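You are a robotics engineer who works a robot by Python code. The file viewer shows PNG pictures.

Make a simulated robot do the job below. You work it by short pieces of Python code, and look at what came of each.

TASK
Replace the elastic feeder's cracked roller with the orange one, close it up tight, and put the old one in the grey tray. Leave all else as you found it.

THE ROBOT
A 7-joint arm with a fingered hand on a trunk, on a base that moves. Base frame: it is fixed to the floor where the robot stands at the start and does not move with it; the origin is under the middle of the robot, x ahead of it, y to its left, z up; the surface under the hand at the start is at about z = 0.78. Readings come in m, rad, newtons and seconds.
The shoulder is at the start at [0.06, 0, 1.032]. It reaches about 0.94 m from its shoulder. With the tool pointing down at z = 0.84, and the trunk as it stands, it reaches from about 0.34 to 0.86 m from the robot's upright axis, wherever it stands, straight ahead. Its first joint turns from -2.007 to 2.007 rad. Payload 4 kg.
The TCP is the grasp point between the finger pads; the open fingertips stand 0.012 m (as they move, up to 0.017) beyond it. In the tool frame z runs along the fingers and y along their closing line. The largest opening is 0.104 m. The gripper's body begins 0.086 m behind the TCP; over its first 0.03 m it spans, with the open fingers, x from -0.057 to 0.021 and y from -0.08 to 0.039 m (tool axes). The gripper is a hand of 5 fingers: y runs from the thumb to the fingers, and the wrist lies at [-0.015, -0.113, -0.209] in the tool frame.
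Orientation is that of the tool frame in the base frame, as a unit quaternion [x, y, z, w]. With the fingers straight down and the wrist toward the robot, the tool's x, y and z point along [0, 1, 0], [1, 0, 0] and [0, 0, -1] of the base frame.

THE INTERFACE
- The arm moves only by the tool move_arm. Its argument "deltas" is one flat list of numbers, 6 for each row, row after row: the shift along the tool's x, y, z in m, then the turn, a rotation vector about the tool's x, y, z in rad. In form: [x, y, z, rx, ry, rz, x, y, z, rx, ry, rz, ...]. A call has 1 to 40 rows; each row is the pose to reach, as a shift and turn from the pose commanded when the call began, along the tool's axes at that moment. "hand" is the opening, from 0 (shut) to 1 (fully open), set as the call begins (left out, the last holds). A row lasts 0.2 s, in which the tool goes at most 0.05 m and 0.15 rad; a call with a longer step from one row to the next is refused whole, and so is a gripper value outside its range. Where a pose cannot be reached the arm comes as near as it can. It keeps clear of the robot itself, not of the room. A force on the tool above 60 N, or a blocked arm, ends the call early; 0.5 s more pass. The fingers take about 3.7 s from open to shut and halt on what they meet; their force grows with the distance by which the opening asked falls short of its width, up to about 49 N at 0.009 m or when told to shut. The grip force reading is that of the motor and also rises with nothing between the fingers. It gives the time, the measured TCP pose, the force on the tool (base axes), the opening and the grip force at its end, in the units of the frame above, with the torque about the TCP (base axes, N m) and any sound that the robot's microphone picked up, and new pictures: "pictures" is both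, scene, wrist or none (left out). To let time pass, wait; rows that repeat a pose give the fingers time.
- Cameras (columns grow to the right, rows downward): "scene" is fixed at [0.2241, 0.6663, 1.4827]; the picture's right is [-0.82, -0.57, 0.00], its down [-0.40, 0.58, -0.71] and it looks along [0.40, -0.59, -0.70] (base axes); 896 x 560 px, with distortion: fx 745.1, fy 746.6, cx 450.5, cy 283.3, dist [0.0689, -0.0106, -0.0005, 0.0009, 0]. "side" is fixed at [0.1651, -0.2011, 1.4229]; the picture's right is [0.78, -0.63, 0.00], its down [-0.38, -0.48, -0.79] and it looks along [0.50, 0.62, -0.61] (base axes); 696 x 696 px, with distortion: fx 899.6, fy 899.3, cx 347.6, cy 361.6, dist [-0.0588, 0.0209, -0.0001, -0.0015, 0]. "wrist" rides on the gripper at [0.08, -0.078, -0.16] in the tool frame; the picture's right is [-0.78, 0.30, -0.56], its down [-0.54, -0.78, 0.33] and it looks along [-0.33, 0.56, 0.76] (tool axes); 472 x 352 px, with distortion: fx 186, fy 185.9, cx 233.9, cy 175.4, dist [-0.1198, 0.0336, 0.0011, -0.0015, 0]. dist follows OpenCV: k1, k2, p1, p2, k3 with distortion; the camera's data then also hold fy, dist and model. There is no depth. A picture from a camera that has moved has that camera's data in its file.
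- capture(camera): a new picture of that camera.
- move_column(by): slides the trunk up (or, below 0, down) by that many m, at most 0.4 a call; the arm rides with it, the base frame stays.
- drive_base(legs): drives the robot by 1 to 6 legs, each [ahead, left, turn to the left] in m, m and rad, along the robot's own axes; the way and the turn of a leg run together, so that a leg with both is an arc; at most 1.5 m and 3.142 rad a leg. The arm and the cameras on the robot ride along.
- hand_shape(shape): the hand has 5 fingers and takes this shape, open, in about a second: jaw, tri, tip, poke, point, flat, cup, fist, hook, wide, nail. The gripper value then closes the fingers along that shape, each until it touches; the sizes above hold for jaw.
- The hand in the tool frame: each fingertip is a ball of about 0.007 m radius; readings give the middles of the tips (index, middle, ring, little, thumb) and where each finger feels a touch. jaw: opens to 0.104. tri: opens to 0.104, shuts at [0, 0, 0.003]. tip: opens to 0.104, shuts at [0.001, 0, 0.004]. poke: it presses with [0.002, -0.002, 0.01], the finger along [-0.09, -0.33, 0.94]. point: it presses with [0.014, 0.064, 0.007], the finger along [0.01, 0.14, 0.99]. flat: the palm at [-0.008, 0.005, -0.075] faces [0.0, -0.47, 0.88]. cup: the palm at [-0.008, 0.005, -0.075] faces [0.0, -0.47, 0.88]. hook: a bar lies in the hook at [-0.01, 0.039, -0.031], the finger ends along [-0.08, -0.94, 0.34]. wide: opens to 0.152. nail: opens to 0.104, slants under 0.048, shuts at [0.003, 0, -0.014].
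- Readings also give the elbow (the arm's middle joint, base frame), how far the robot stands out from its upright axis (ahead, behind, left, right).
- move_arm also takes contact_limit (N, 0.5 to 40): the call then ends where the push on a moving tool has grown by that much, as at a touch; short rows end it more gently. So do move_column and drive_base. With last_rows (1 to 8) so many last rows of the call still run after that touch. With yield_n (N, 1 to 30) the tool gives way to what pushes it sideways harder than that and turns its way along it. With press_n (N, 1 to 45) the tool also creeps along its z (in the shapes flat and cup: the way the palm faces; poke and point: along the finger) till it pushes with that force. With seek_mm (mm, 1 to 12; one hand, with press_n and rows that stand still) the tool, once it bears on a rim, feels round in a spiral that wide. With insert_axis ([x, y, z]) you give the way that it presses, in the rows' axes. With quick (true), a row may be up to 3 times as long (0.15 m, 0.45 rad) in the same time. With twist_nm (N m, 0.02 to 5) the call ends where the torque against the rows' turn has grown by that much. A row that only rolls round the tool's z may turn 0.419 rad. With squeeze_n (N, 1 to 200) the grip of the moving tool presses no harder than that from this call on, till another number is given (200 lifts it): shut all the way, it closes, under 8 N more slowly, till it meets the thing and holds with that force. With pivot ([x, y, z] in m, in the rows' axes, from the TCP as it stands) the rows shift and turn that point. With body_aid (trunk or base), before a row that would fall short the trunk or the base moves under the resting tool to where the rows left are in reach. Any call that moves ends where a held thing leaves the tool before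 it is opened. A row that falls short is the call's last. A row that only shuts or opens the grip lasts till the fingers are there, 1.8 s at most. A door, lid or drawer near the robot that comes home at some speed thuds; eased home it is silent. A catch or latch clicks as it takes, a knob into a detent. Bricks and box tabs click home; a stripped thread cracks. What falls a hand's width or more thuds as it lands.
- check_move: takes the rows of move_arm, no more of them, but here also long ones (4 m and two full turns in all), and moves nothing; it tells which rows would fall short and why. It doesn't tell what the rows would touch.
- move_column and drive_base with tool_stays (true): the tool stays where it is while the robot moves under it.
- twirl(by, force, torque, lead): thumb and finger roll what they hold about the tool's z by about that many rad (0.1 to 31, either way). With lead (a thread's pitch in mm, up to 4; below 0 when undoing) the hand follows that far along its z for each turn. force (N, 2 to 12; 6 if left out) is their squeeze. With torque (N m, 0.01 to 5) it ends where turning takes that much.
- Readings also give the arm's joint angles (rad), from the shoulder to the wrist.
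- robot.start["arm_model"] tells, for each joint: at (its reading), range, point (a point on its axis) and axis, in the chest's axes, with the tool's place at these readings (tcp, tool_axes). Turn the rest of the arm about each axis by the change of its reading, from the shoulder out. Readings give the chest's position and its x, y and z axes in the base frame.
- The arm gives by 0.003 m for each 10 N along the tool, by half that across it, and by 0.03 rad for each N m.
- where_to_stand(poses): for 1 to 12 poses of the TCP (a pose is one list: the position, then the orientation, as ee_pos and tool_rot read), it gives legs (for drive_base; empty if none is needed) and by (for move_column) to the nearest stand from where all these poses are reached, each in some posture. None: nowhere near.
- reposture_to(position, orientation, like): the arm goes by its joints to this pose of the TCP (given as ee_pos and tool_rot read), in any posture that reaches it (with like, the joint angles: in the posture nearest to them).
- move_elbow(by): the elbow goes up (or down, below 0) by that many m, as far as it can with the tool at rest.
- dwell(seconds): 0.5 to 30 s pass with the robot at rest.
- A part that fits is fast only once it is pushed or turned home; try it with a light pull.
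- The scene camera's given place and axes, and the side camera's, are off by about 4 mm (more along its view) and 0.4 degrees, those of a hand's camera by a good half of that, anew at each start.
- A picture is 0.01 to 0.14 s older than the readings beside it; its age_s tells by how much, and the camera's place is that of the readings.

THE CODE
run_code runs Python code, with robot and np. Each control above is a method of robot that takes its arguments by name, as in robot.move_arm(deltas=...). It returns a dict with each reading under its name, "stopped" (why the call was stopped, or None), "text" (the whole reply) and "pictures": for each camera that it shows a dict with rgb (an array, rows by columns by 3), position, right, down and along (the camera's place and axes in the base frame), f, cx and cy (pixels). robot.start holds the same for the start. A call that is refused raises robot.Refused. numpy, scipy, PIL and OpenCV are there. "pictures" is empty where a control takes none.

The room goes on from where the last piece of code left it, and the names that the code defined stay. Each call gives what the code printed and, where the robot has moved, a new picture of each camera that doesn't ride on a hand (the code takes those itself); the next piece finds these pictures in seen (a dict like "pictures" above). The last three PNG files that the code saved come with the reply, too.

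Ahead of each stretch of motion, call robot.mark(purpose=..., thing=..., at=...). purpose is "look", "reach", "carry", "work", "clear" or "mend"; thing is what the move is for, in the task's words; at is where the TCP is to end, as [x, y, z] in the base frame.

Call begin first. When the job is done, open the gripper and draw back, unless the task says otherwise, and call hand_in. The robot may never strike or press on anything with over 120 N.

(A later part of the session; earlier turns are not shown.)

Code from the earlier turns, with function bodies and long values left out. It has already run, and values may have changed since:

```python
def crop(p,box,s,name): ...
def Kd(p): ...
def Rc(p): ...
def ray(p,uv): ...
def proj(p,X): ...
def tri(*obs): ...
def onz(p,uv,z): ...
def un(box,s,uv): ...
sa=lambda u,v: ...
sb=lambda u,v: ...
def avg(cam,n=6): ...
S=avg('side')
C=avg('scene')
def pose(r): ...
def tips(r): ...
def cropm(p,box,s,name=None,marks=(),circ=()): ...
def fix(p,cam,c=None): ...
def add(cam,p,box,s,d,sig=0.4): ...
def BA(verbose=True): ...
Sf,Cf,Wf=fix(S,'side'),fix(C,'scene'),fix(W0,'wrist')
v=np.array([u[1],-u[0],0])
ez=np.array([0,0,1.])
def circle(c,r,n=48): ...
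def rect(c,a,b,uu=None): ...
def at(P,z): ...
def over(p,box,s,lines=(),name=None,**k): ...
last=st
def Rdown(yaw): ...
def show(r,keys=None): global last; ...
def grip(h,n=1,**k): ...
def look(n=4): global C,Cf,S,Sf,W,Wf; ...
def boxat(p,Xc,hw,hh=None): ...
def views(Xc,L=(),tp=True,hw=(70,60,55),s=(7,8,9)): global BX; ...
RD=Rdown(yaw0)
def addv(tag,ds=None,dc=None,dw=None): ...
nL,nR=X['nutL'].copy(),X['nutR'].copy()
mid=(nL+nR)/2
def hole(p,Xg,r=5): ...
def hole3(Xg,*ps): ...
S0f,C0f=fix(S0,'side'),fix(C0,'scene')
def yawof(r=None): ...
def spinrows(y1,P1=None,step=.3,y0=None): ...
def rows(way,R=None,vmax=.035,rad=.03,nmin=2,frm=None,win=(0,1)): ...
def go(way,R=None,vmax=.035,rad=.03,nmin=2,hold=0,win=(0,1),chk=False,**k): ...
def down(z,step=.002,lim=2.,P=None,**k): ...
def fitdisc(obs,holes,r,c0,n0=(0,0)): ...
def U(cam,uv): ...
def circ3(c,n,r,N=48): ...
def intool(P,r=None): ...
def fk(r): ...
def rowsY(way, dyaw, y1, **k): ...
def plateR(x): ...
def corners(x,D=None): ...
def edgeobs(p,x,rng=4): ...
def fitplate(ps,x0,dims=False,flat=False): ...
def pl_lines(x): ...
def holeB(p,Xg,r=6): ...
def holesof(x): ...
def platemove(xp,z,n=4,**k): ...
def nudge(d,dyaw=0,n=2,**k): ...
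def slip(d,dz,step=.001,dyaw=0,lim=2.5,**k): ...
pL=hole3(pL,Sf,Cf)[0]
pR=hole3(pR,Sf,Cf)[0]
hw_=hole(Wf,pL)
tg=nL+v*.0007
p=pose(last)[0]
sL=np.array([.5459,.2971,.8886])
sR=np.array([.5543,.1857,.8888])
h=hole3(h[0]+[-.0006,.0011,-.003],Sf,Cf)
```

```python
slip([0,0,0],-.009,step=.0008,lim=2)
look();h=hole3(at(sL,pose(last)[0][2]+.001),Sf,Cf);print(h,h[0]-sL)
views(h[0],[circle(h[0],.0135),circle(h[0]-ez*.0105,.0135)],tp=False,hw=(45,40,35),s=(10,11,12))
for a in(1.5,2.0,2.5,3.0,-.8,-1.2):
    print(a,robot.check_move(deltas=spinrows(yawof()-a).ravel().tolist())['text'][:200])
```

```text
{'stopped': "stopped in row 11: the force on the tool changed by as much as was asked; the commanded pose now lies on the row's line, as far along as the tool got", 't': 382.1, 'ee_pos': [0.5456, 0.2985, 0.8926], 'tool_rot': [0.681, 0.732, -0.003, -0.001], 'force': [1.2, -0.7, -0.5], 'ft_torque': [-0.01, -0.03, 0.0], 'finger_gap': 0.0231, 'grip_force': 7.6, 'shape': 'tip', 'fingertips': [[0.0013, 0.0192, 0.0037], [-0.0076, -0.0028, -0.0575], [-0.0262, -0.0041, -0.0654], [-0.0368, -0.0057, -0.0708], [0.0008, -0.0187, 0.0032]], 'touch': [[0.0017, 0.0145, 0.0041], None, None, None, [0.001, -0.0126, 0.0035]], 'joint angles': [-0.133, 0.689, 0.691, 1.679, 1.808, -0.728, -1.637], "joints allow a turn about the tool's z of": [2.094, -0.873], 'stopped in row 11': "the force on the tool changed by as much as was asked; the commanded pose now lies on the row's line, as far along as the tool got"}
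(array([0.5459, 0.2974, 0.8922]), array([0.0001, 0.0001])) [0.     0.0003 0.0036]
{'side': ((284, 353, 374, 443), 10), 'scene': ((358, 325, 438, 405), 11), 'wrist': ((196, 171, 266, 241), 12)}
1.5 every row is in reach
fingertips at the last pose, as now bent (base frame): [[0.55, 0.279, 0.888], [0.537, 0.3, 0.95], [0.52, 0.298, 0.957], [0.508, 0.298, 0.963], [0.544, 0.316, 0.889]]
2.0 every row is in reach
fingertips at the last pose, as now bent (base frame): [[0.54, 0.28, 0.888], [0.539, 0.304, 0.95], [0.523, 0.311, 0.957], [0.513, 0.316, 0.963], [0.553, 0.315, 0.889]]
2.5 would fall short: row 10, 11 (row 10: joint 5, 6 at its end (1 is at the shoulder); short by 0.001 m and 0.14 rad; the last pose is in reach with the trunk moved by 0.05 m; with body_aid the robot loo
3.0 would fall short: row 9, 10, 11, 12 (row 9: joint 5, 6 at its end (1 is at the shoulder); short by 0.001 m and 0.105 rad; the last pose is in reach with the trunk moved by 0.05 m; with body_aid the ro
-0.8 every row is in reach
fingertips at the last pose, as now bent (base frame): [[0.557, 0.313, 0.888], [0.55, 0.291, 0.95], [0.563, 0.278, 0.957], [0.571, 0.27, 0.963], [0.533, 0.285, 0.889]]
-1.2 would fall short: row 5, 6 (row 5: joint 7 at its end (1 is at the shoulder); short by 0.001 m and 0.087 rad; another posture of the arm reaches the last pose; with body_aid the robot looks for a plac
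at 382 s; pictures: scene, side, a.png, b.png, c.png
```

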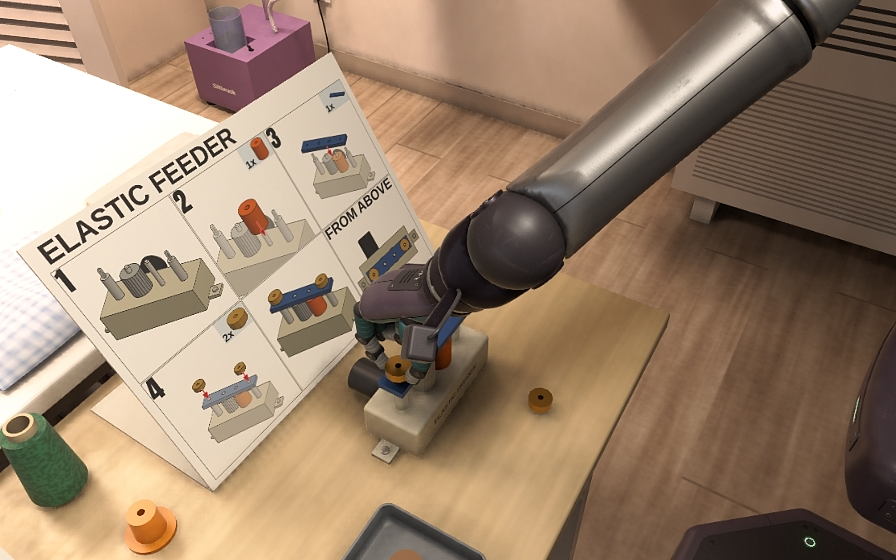

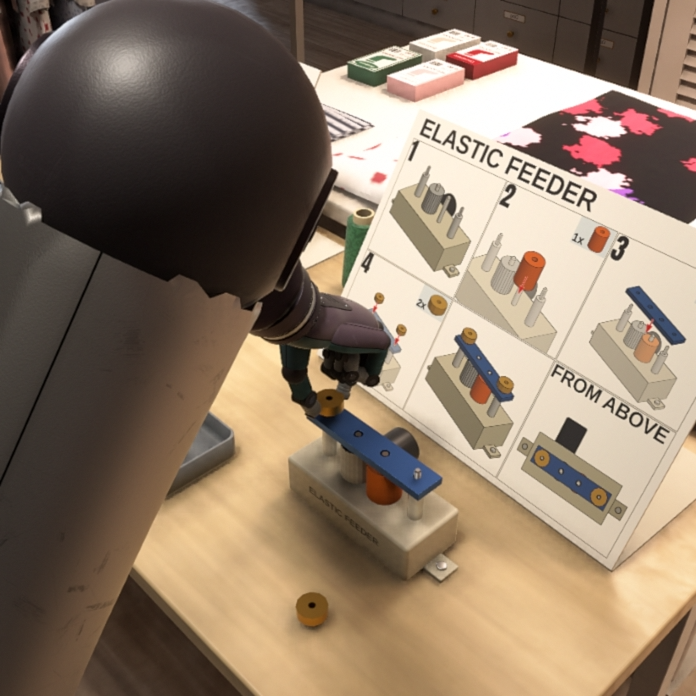

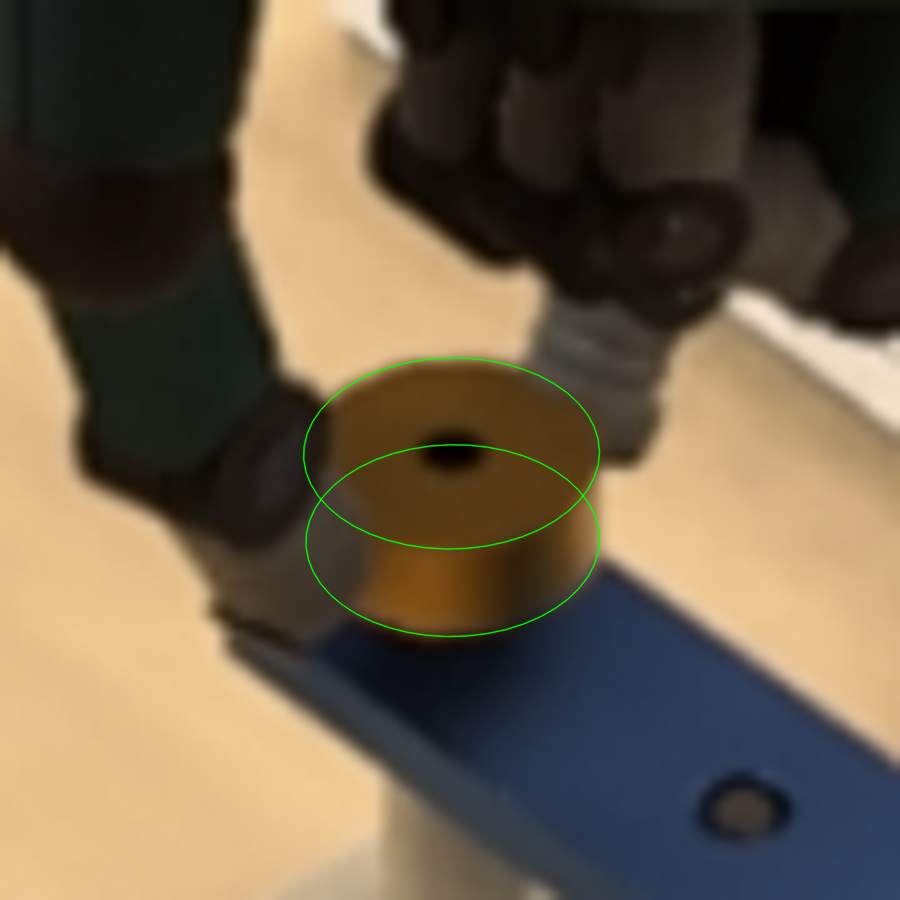

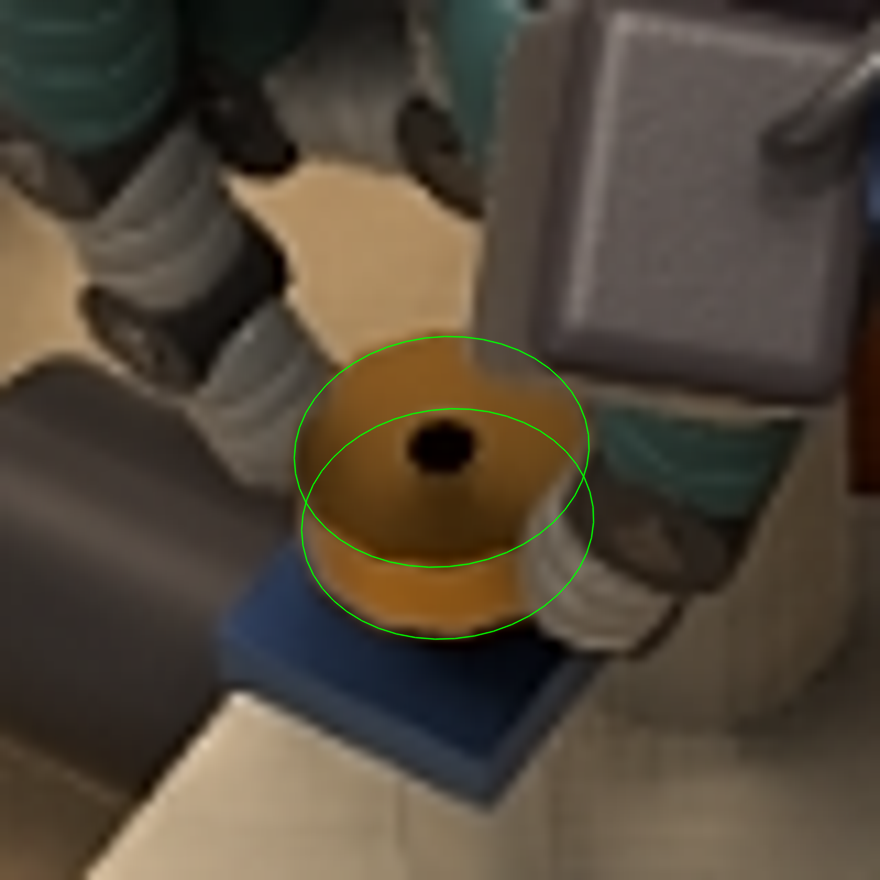

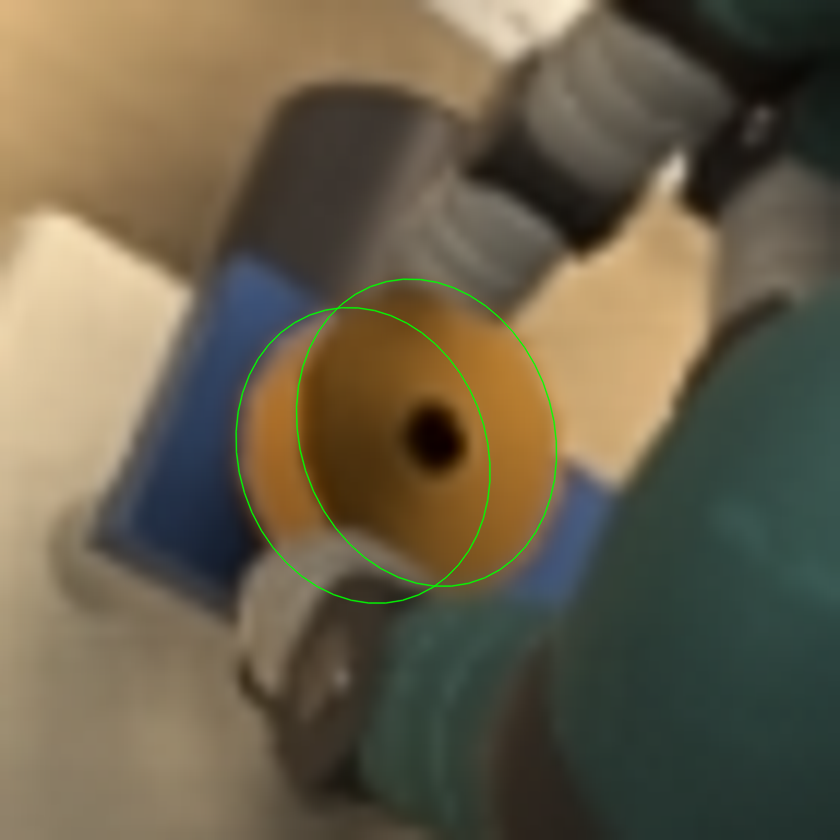

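```python
def turnrows(a,dz=0,step=.25,pre=0):
    n=max(2,int(np.ceil(abs(a)/step))+2)
    w=np.minimum(1,np.minimum(np.arange(n)+.7,n-np.arange(n)-.3)/2.);f=np.cumsum(w)/w.sum()
    return np.array([[0,0,dz*k+pre*min(1,(i+1)/2),0,0,a*k] for i,k in enumerate(f)])
def brief(r):
    global last
    last=r
    print(r['t'],r['ee_pos'],'yaw %.2f'%yawof(r),'F',r.get('mean force',r['force']),'T',r['ft_torque'],'g',r['finger_gap'],r['grip_force'],r.get("joints allow a turn about the tool's z of"),r['stopped'],{k:x for k,x in r.items() if 'sound' in k or 'hear' in k},[t for t in r.get('touch',[]) if t]);return r
def turn(a,dz=0,step=.25,pre=0,**k):
    d=turnrows(a,dz,step,pre).ravel().tolist()
    t=robot.check_move(deltas=d)['text'];assert t.startswith('every'),t
    return brief(robot.move_arm(deltas=d,**k))
def hand(h,**k): return brief(robot.move_arm(deltas=[0.]*6,hand=h,**k))
robot.mark(purpose='work',thing='left thumb nut: screw down tight',at=at(nL,.888).tolist())
r=turn(1.85,.0003,.2,pre=.0007,twist_nm=.12)
if not r['stopped']:
    hand(.34);turn(-2.55,0,.33);hand(0,squeeze_n=8)
look();views(at(sL,.891),[circle(at(sL,.8922),.0135)],tp=False,hw=(45,40,35),s=(10,11,12))
```

```text
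385.0 [0.5472, 0.2982, 0.8907] yaw -1.78 F [4.3, -0.5, 0.1] T [-0.03, -0.05, 0.03] g 0.0222 8.0 [0.349, -2.793] None {} [[-0.0001, 0.0125, 0.004], [0.0014, -0.0131, 0.003]]
386.9 [0.5468, 0.298, 0.8907] yaw -1.78 F [1.16, -0.5, 0.01] T [-0.01, -0.01, 0.0] g 0.0361 0.1 [0.349, -2.793] None {} []
389.5 [0.5463, 0.2984, 0.89] yaw 0.77 F [0.8, -0.6, 0.7] T [-0.01, -0.01, -0.04] g 0.0361 0.0 [2.793, -0.175] None {} []
391.2 [0.5463, 0.2979, 0.8899] yaw 0.77 F [0.17, -0.04, -0.18] T [0.0, -0.03, 0.0] g 0.0225 8.3 [2.793, -0.175] None {} [[0.0006, 0.0139, 0.0039], [0.0002, -0.0133, 0.0024]]
{'side': ((284, 354, 374, 444), 10), 'scene': ((358, 326, 438, 406), 11), 'wrist': ((197, 171, 267, 241), 12)}
at 391 s; pictures: scene, side, a.png, b.png, c.png
```

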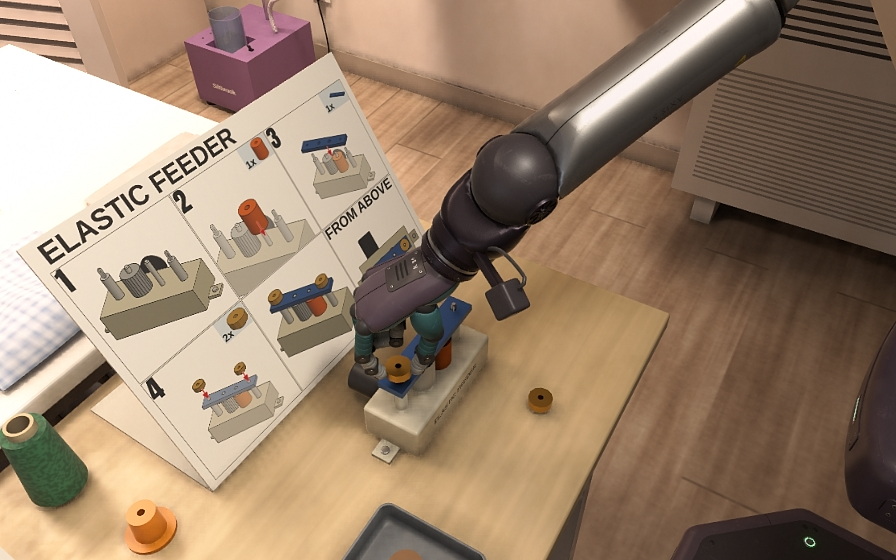

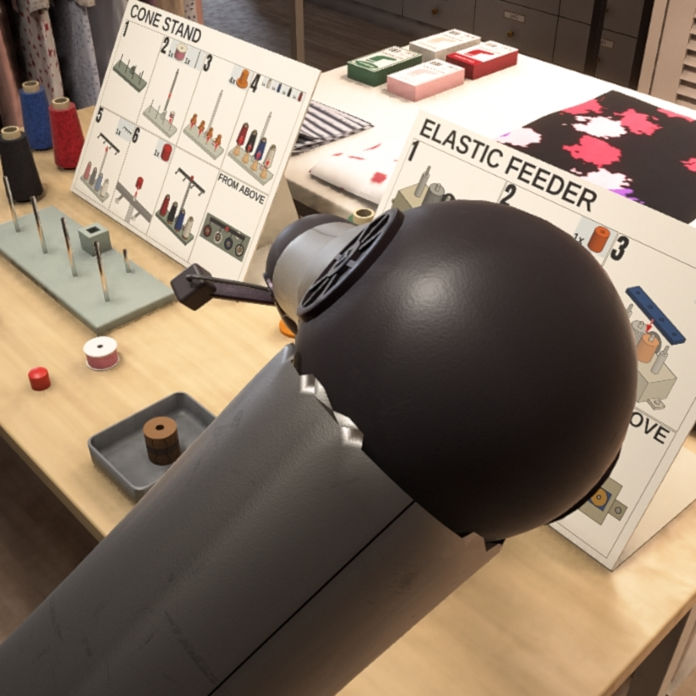

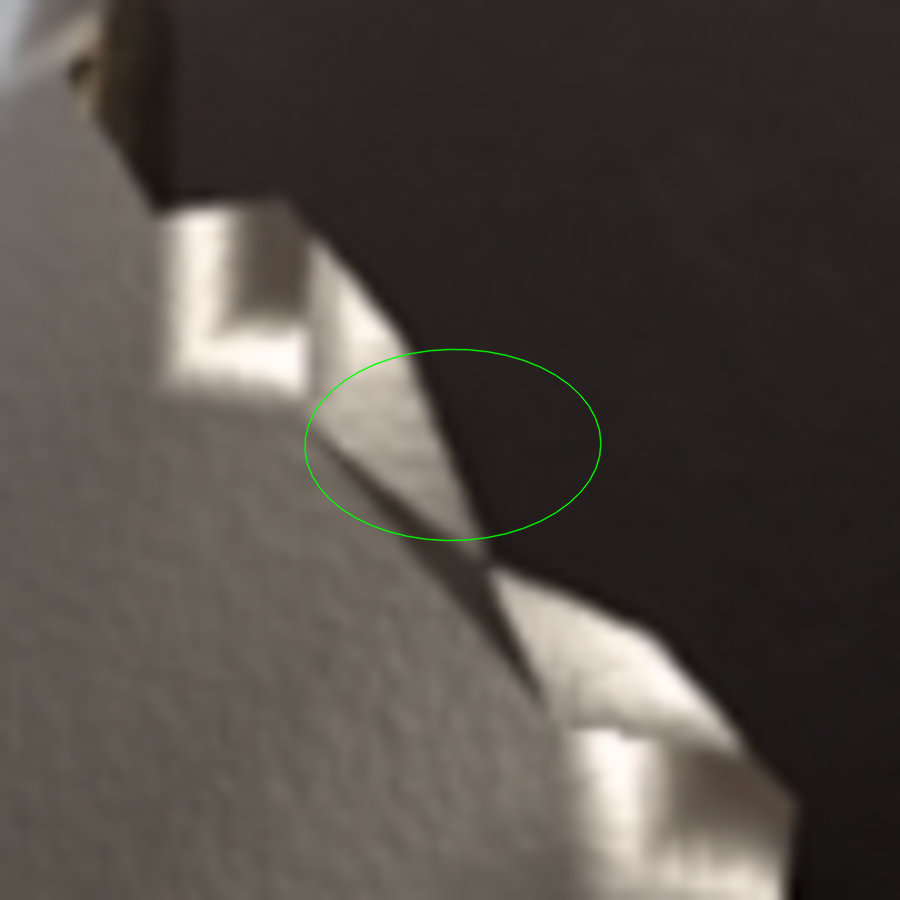

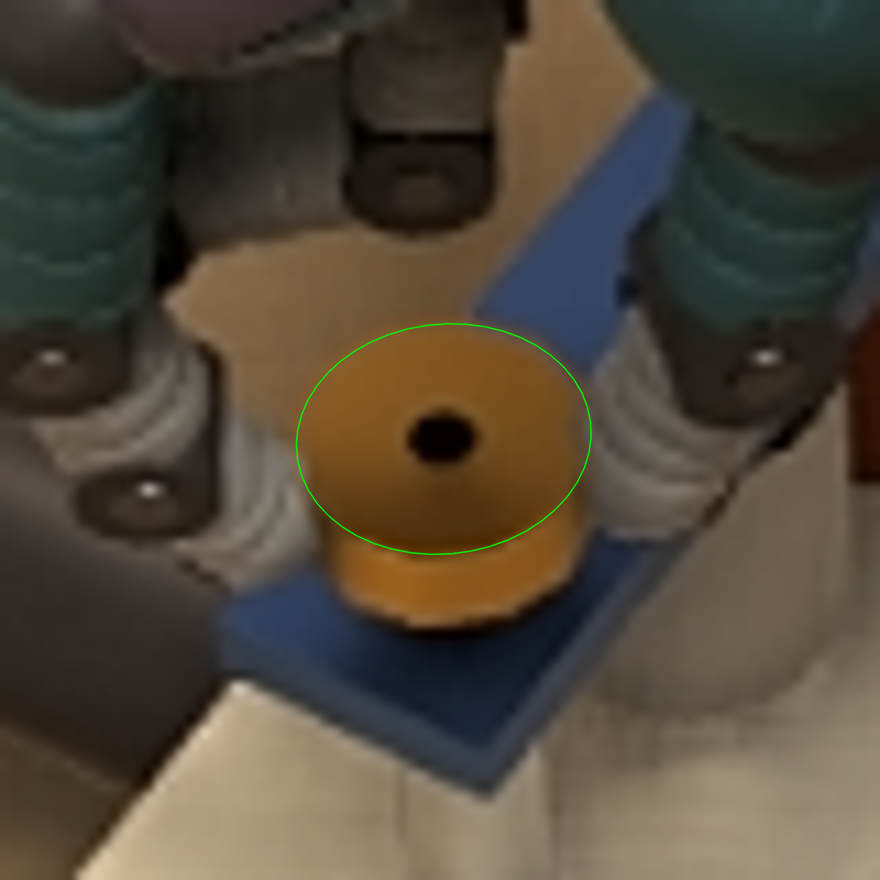

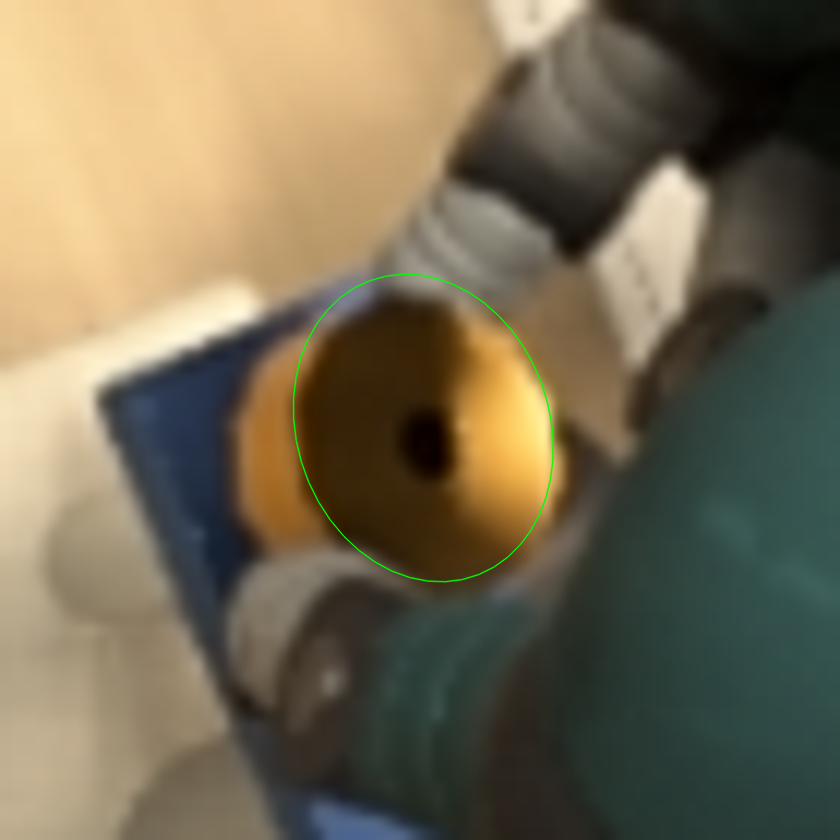

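```python
def zof(cam,s,zg,n=4):
    p=fix(avg(cam,n),cam);c=hole(p,at(s,zg))
    zs=np.arange(.884,.90,.00005);e=np.linalg.norm(proj(p,np.array([at(s,z) for z in zs]))-c,axis=1);return round(zs[e.argmin()],5),round(e.min(),2)
def zof_pic(p,s,zg):
    c=hole(p,at(s,zg));zs=np.arange(.884,.90,.00005);e=np.linalg.norm(proj(p,np.array([at(s,z) for z in zs]))-c,axis=1);return round(zs[e.argmin()],5),round(e.min(),2)
print('ref',zof_pic(C0f,sL,.8886),zof_pic(S0f,sL,.8886),zof_pic(C0f,sR,.8886),zof_pic(S0f,sR,.8886))
def turn(a,dz=0,step=.25,pre=0,sh=(0,0,0),**k):
    d=turnrows(a,dz,step,pre);d[:,:3]+=np.outer(d[:,5]/a,pose(last)[1].T@np.array(sh,float));d=d.ravel().tolist()
    t=robot.check_move(deltas=d)['text'];assert t.startswith('every'),t
    return brief(robot.move_arm(deltas=d,**k))
def strokes(n,s,A=2.55,sh=(0,0,0),tw=.12,zg=.891):
    for i in range(n):
        r=turn(A,A/6.283*.001,.25,sh=sh,twist_nm=tw)
        if r['stopped']: return r
        hand(.34);turn(-A,0,.33,sh=-np.array(sh));hand(0,squeeze_n=8)
        print('  nut z',zof('scene',s,zg))
print(zof('scene',sL,.892))
strokes(3,sL,sh=(.0006,0,0))
```

```text
ref (np.float64(0.88855), np.float64(0.04)) (np.float64(0.88845), np.float64(0.05)) (np.float64(0.8889), np.float64(0.05)) (np.float64(0.8887), np.float64(0.03))
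(np.float64(0.8919), np.float64(0.08))
394.3 [0.5461, 0.2978, 0.8896] yaw -1.78 F [1.0, -0.2, 0.2] T [0.01, 0.0, 0.05] g 0.0219 8.4 [0.349, -2.793] None {} [[0.0011, 0.0141, 0.0044], [0.0008, -0.0126, 0.0028]]
395.8 [0.5458, 0.2979, 0.8896] yaw -1.78 F [0.02, -0.31, -0.07] T [0.0, -0.02, 0.0] g 0.036 0.1 [0.349, -2.793] None {} []
398.4 [0.5452, 0.2983, 0.8894] yaw 0.77 F [-0.2, 0.1, -0.1] T [0.0, -0.04, 0.02] g 0.036 0.0 [2.793, -0.175] None {} []
400.1 [0.5454, 0.2986, 0.8892] yaw 0.77 F [-0.09, 0.04, 0.16] T [-0.01, 0.0, 0.03] g 0.0224 6.2 [2.793, -0.175] None {} [[0.0004, 0.015, 0.0036], [-0.0006, -0.0127, 0.0031]]
  nut z (np.float64(0.8914), np.float64(0.09))
403.3 [0.5466, 0.2972, 0.8903] yaw -1.78 F [1.2, -1.5, -0.5] T [0.0, -0.02, 0.04] g 0.0227 3.6 [0.349, -2.793] None {} [[0.0, 0.0135, 0.004], [0.0008, -0.012, 0.0032]]
404.7 [0.5469, 0.2971, 0.8904] yaw -1.78 F [0.39, 0.05, 0.03] T [-0.02, 0.0, 0.0] g 0.0339 0.1 [0.349, -2.793] None {} []
407.4 [0.5468, 0.2972, 0.8914] yaw 0.78 F [0.3, 0.5, 0.5] T [0.02, -0.02, -0.01] g 0.0336 0.0 [2.793, -0.175] None {} []
409.0 [0.5469, 0.2989, 0.8914] yaw 0.78 F [1.12, 1.31, 0.22] T [0.07, 0.0, 0.0] g 0.0178 8.8 [2.793, -0.175] None {} [[-0.0005, 0.0132, 0.005], [-0.0004, -0.0142, 0.0029]]
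  nut z (np.float64(0.8912), np.float64(0.17))
412.1 [0.5475, 0.2966, 0.8894] yaw -1.78 F [2.3, -3.1, 0.0] T [-0.03, 0.03, 0.02] g 0.0183 7.8 [0.349, -2.793] None {} [[-0.0003, 0.0134, 0.0048], [-0.0003, -0.0128, 0.0029]]
414.0 [0.5477, 0.2971, 0.8895] yaw -1.78 F [0.57, -0.54, -0.33] T [0.03, 0.0, -0.03] g 0.0373 0.0 [0.349, -2.793] None {} []
416.6 [0.5452, 0.2984, 0.8894] yaw 0.78 F [0.4, -0.2, -0.7] T [-0.07, -0.01, 0.01] g 0.0373 0.0 [2.793, -0.175] None {} []
418.3 [0.5455, 0.2989, 0.8892] yaw 0.77 F [0.39, 0.61, 0.22] T [0.04, -0.04, -0.02] g 0.0247 8.2 [2.793, -0.175] None {} [[-0.0004, 0.0145, 0.0035], [-0.0009, -0.0141, 0.002]]
  nut z (np.float64(0.89085), np.float64(0.1))
at 418 s; pictures: scene, side
```

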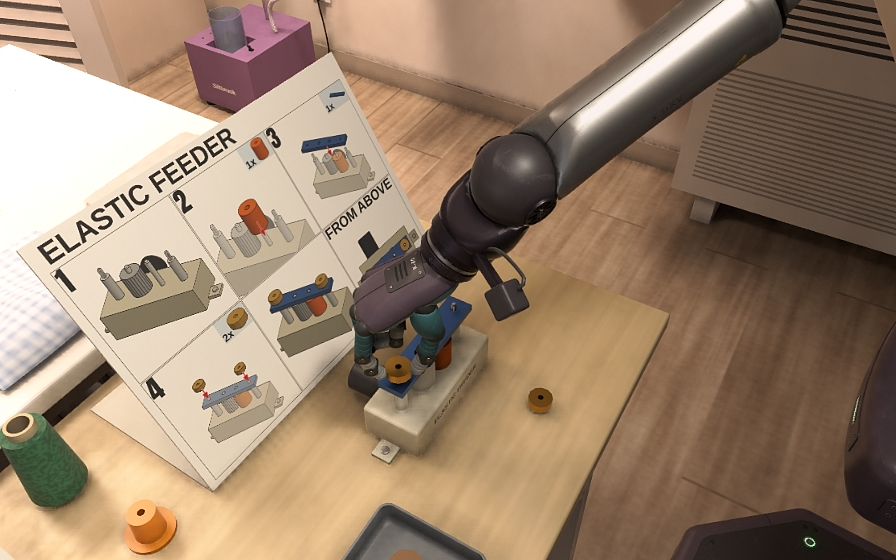

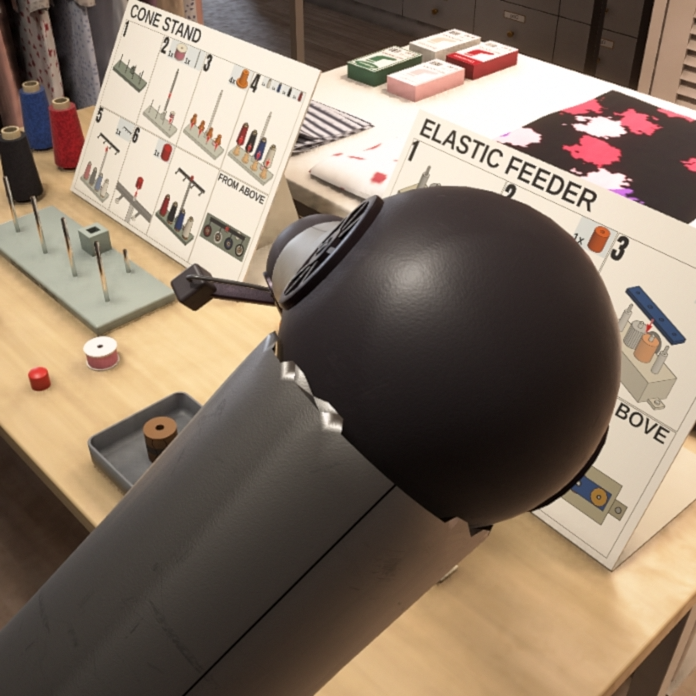

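```python
r=strokes(7,sL,sh=(.0006,0,0),zg=.8895)
print(last['text'])
look();views(at(sL,.889),[circle(sL,.0135)],tp=False,hw=(45,40,35),s=(10,11,12))
```

```text
421.4 [0.5471, 0.2979, 0.8892] yaw -1.78 F [1.0, -1.8, 0.3] T [0.01, 0.01, 0.05] g 0.0236 7.7 [0.349, -2.793] None {} [[0.0012, 0.0136, 0.0032], [0.0006, -0.0132, 0.0029]]
423.1 [0.5472, 0.2984, 0.8892] yaw -1.77 F [0.15, -0.74, 0.04] T [0.01, 0.0, -0.03] g 0.0357 0.1 [0.349, -2.793] None {} []
425.7 [0.5451, 0.2976, 0.8893] yaw 0.77 F [-0.2, -0.5, 0.8] T [0.01, -0.01, 0.03] g 0.0358 0.0 [2.793, -0.175] None {} []
427.4 [0.5456, 0.298, 0.8888] yaw 0.77 F [0.89, 0.65, 0.14] T [0.05, -0.03, -0.05] g 0.0216 8.3 [2.793, -0.175] None {} [[0.001, 0.0132, 0.004], [-0.0007, -0.0129, 0.0031]]
  nut z (np.float64(0.8904), np.float64(0.05))
430.5 [0.547, 0.2969, 0.8898] yaw -1.78 F [2.2, -4.3, -0.6] T [0.03, -0.02, 0.05] g 0.0211 8.5 [0.349, -2.793] None {} [[0.0009, 0.0131, 0.0036], [-0.0006, -0.0134, 0.0026]]
432.4 [0.5466, 0.2972, 0.8899] yaw -1.78 F [0.75, -1.02, -0.14] T [0.0, -0.01, 0.02] g 0.0346 0.1 [0.349, -2.793] None {} []
435.1 [0.5451, 0.2999, 0.8895] yaw 0.77 F [0.3, -0.6, 0.0] T [-0.01, 0.0, -0.01] g 0.0346 0.1 [2.793, -0.175] None {} []
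436.8 [0.5452, 0.3004, 0.889] yaw 0.77 F [0.43, 0.9, 0.31] T [0.01, 0.0, -0.02] g 0.0218 3.4 [2.793, -0.175] None {} [[-0.0003, 0.0142, 0.0039], [-0.0014, -0.0135, 0.0025]]
  nut z (np.float64(0.89015), np.float64(0.09))
440.0 [0.5459, 0.2978, 0.8895] yaw -1.78 F [1.0, -2.5, 0.0] T [-0.04, 0.01, -0.02] g 0.0195 7.8 [0.349, -2.793] None {} [[0.001, 0.0129, 0.0052], [0.0007, -0.0134, 0.0031]]
441.5 [0.5457, 0.2979, 0.8895] yaw -1.78 F [0.1, -0.94, 0.0] T [-0.01, -0.02, -0.01] g 0.0386 0.1 [0.349, -2.793] None {} []
444.1 [0.5453, 0.2981, 0.8885] yaw 0.78 F [-0.1, -0.3, 1.0] T [-0.01, 0.02, -0.04] g 0.038 0.2 [2.967, -0.175] None {} []
446.0 [0.5454, 0.298, 0.8885] yaw 0.78 F [-0.31, -0.13, 0.03] T [-0.02, -0.01, -0.03] g 0.0221 8.0 [2.967, -0.175] None {} [[-0.0006, 0.0145, 0.0039], [-0.0006, -0.0128, 0.0029]]
  nut z (np.float64(0.8896), np.float64(0.1))
449.1 [0.5463, 0.2987, 0.8871] yaw -1.78 F [2.5, -0.4, -0.4] T [0.01, 0.01, 0.05] g 0.0245 8.3 [0.349, -2.793] None {} [[-0.0003, 0.0144, 0.0038], [0.0007, -0.013, 0.0028]]
450.6 [0.546, 0.2987, 0.8872] yaw -1.78 F [0.3, 0.0, -0.21] T [-0.01, 0.01, -0.04] g 0.0369 0.1 [0.349, -2.793] None {} []
453.2 [0.5453, 0.2989, 0.8885] yaw 0.78 F [0.8, 0.2, -0.2] T [0.0, 0.01, 0.0] g 0.0366 0.0 [2.793, -0.175] None {} []
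455.0 [0.5454, 0.2988, 0.8882] yaw 0.78 F [-0.33, 0.1, 0.11] T [-0.01, 0.01, 0.03] g 0.0233 7.8 [2.793, -0.175] None {} [[-0.0003, 0.0143, 0.0038], [-0.0007, -0.0127, 0.0027]]
  nut z (np.float64(0.88925), np.float64(0.08))
458.4 [0.5455, 0.2988, 0.8886] yaw -1.77 F [1.2, -1.2, -0.5] T [-0.01, -0.01, 0.0] g 0.0233 3.6 [0.349, -2.793] None {} [[0.0, 0.0143, 0.0033], [0.0012, -0.0114, 0.0027]]
459.8 [0.5453, 0.2986, 0.8887] yaw -1.77 F [0.44, -0.02, -0.2] T [0.01, -0.03, 0.01] g 0.035 0.0 [0.349, -2.793] None {} []
462.5 [0.5437, 0.2979, 0.887] yaw 0.77 F [0.2, -0.4, 1.0] T [-0.02, -0.05, 0.01] g 0.0351 0.1 [2.967, -0.175] None {} []
463.9 [0.5464, 0.2974, 0.8866] yaw 0.77 F [0.43, 0.21, 0.14] T [0.05, 0.01, -0.05] g 0.0202 8.2 [2.967, -0.175] None {} [[0.0015, 0.0144, 0.0033], [0.0006, -0.0135, 0.0029]]
  nut z (np.float64(0.889), np.float64(0.06))
467.1 [0.5461, 0.2974, 0.887] yaw -1.78 F [3.2, -1.4, 0.5] T [-0.02, 0.0, 0.05] g 0.0204 7.7 [0.349, -2.793] None {} [[0.0008, 0.0127, 0.0042], [0.0009, -0.0127, 0.0027]]
468.5 [0.546, 0.2984, 0.8865] yaw -1.77 F [0.59, -0.2, -0.28] T [-0.03, -0.03, -0.03] g 0.0351 0.0 [0.349, -2.793] None {} []
471.2 [0.5446, 0.2988, 0.8886] yaw 0.77 F [0.1, -0.3, -0.3] T [0.0, -0.01, 0.0] g 0.0334 0.0 [2.967, -0.175] None {} []
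472.6 [0.5456, 0.2991, 0.8871] yaw 0.77 F [0.7, 1.02, 0.03] T [0.04, -0.01, -0.03] g 0.0202 8.1 [2.967, -0.175] None {} [[-0.001, 0.0131, 0.0042], [-0.0011, -0.0143, 0.0031]]
  nut z (np.float64(0.8888), np.float64(0.03))
475.7 [0.5463, 0.2978, 0.8867] yaw -1.78 F [2.0, -4.5, -0.7] T [-0.02, 0.0, 0.03] g 0.0212 7.5 [0.349, -2.793] None {} [[-0.0002, 0.0129, 0.0036], [0.0, -0.0128, 0.0014]]
477.6 [0.546, 0.2979, 0.8869] yaw -1.78 F [0.59, -0.88, -0.27] T [0.03, 0.02, 0.0] g 0.0372 0.0 [0.349, -2.793] None {} []
480.2 [0.5443, 0.2982, 0.887] yaw 0.78 F [-0.6, 0.5, 0.7] T [0.01, -0.05, 0.03] g 0.0372 0.1 [2.967, -0.175] None {} []
481.9 [0.5446, 0.2983, 0.8866] yaw 0.77 F [0.1, 0.21, -0.04] T [0.04, -0.01, -0.02] g 0.0242 8.6 [2.967, -0.175] None {} [[-0.0004, 0.014, 0.0045], [-0.001, -0.0133, 0.0019]]
  nut z (np.float64(0.88825), np.float64(0.03))
t: 481.9
ee_pos: [0.5446, 0.2983, 0.8866]
tool_rot: [0.388, 0.922, -0.002, -0.002]
force: [1.2, 1.6, -0.6]
mean force: [0.1, 0.21, -0.04]
ft_torque: [0.04, -0.01, -0.02]
finger_gap: 0.0242
grip_force: 8.6
shape: tip
fingertips: [[-0.0006, 0.018, 0.0039], [-0.009, -0.0046, -0.0541], [-0.0247, -0.0071, -0.0612], [-0.0348, -0.0081, -0.0662], [0.0006, -0.0185, 0.0015]]
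touch: [[-0.0004, 0.014, 0.0045], -, -, -, [-0.001, -0.0133, 0.0019]]
joint angles: [0.178, 0.799, 0.923, 1.676, 2.115, -0.429, -2.693]
elbow: [0.3083, -0.0435, 1.2762]
joints allow a turn about the tool's z of: [2.967, -0.175]
trunk travel left (down, up): [-0.611, 0.379]
robot x, y, heading: [-0.0, 0.0007, 0.001]
stands out: [0.606, 0.276, 0.341, 0.276]
chest position: [0.0016, 0.0005, 1.0295]
chest axes: [[1.0, 0.0, -0.0018], [0.0, 1.0, -0.0011], [0.0018, 0.0011, 1.0]]
{'side': ((284, 356, 374, 446), 10), 'scene': ((358, 327, 438, 407), 11), 'wrist': ((197, 173, 267, 243), 12)}
at 482 s; pictures: scene, side, a.png, b.png, c.png
```

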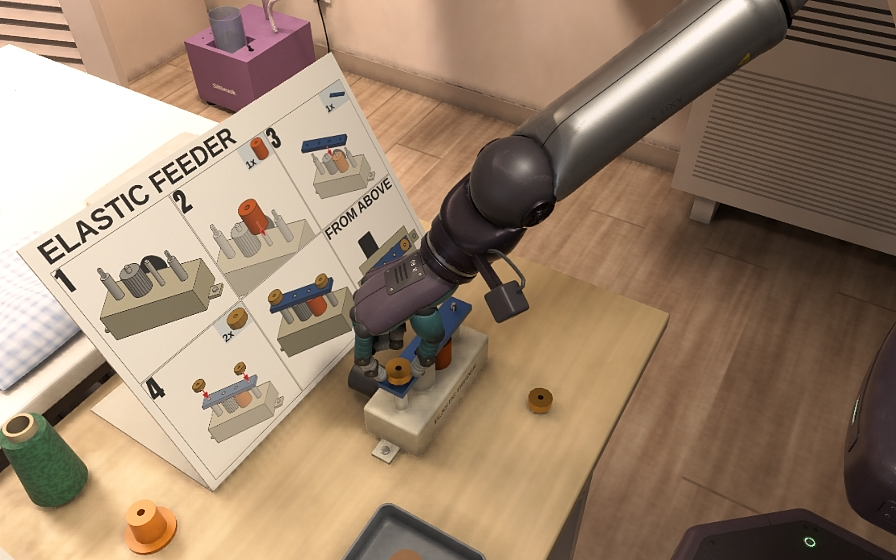

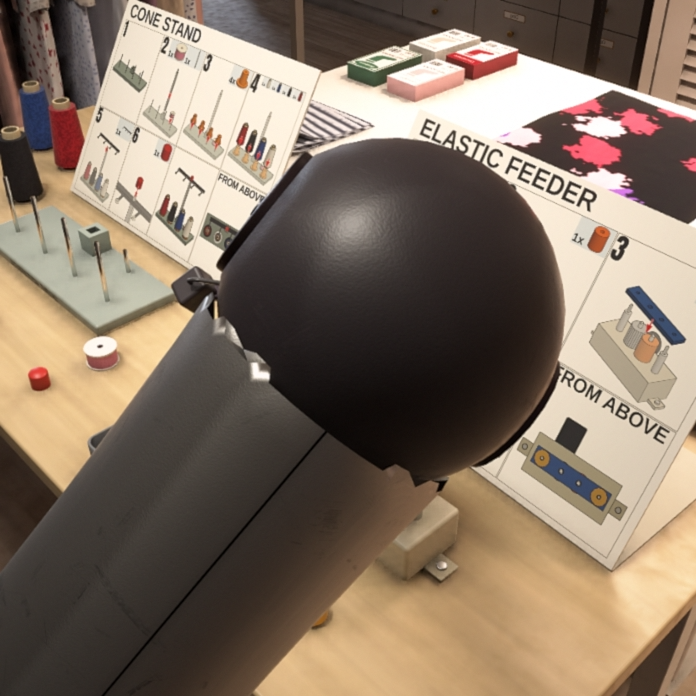

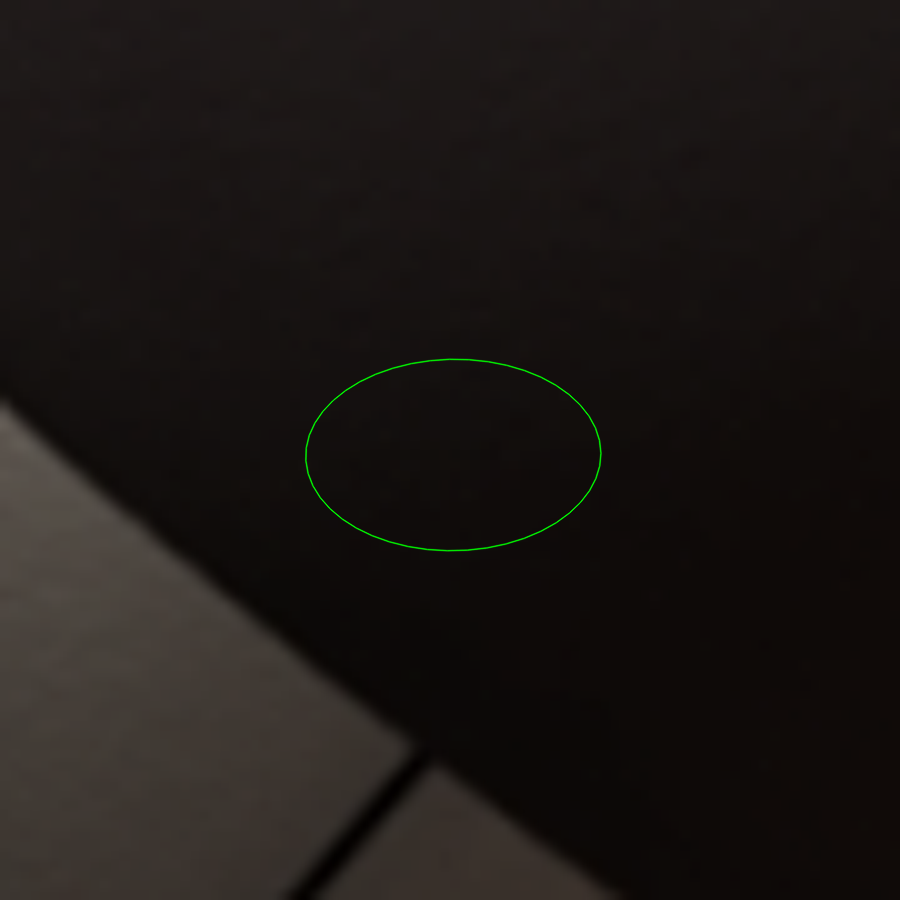

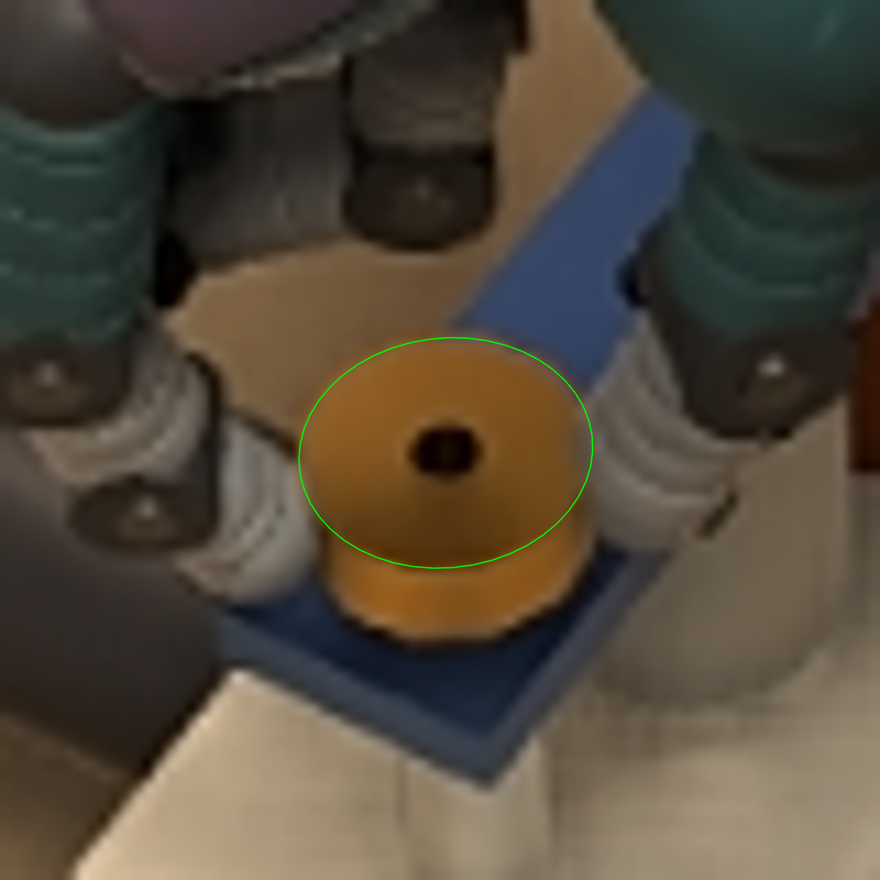

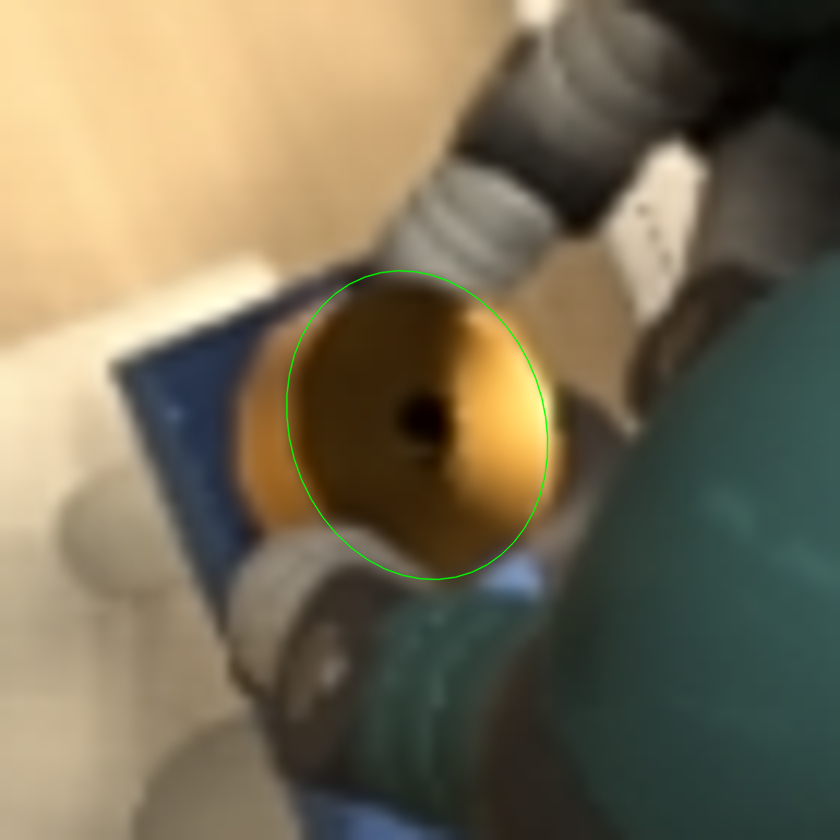

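```python
Wprev=W
r=turn(2.5,.0002,.11,sh=(.0009,-.0006,0),twist_nm=.12,squeeze_n=12)
print(r['text'])
look();views(at(sL,.889),[circle(sL,.0135)],tp=False,hw=(45,40,35),s=(10,11,12))
```

```text
485.2 [0.5466, 0.2986, 0.8872] yaw 0.00 F [0.6, -0.7, 0.5] T [0.0, -0.01, 0.09] g 0.0226 11.8 [2.094, -1.047] stopped in row 9: the torque grew by the amount asked; the commanded pose is now the measured one {} [[0.0012, 0.0132, 0.0035], [0.0001, -0.012, 0.0029]]
t: 485.2
ee_pos: [0.5466, 0.2986, 0.8872]
tool_rot: [0.707, 0.707, -0.002, -0.002]
force: [0.6, -0.7, 0.5]
ft_torque: [0.0, -0.01, 0.09]
finger_gap: 0.0226
grip_force: 11.8
shape: tip
fingertips: [[0.0006, 0.0172, 0.0044], [-0.0083, -0.0024, -0.0594], [-0.0251, -0.004, -0.0645], [-0.0366, -0.0056, -0.0699], [0.0002, -0.0183, 0.0029]]
touch: [[0.0012, 0.0132, 0.0035], -, -, -, [0.0001, -0.012, 0.0029]]
joint angles: [-0.34, 0.635, 0.417, 1.663, 1.972, -0.651, -1.628]
elbow: [0.2578, 0.0665, 1.3126]
joints allow a turn about the tool's z of: [2.094, -1.047]
trunk travel left (down, up): [-0.611, 0.379]
robot x, y, heading: [-0.0, 0.0007, 0.001]
stands out: [0.59, 0.276, 0.332, 0.276]
chest position: [0.0022, 0.0028, 1.031]
chest axes: [[1.0, 0.0, -0.0015], [0.0, 1.0, -0.0014], [0.0015, 0.0014, 1.0]]
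stopped in row 9: the torque grew by the amount asked; the commanded pose is now the measured one
{'side': ((284, 356, 374, 446), 10), 'scene': ((358, 327, 438, 407), 11), 'wrist': ((196, 172, 266, 242), 12)}
at 485 s; pictures: scene, side, a.png, b.png, c.png
```

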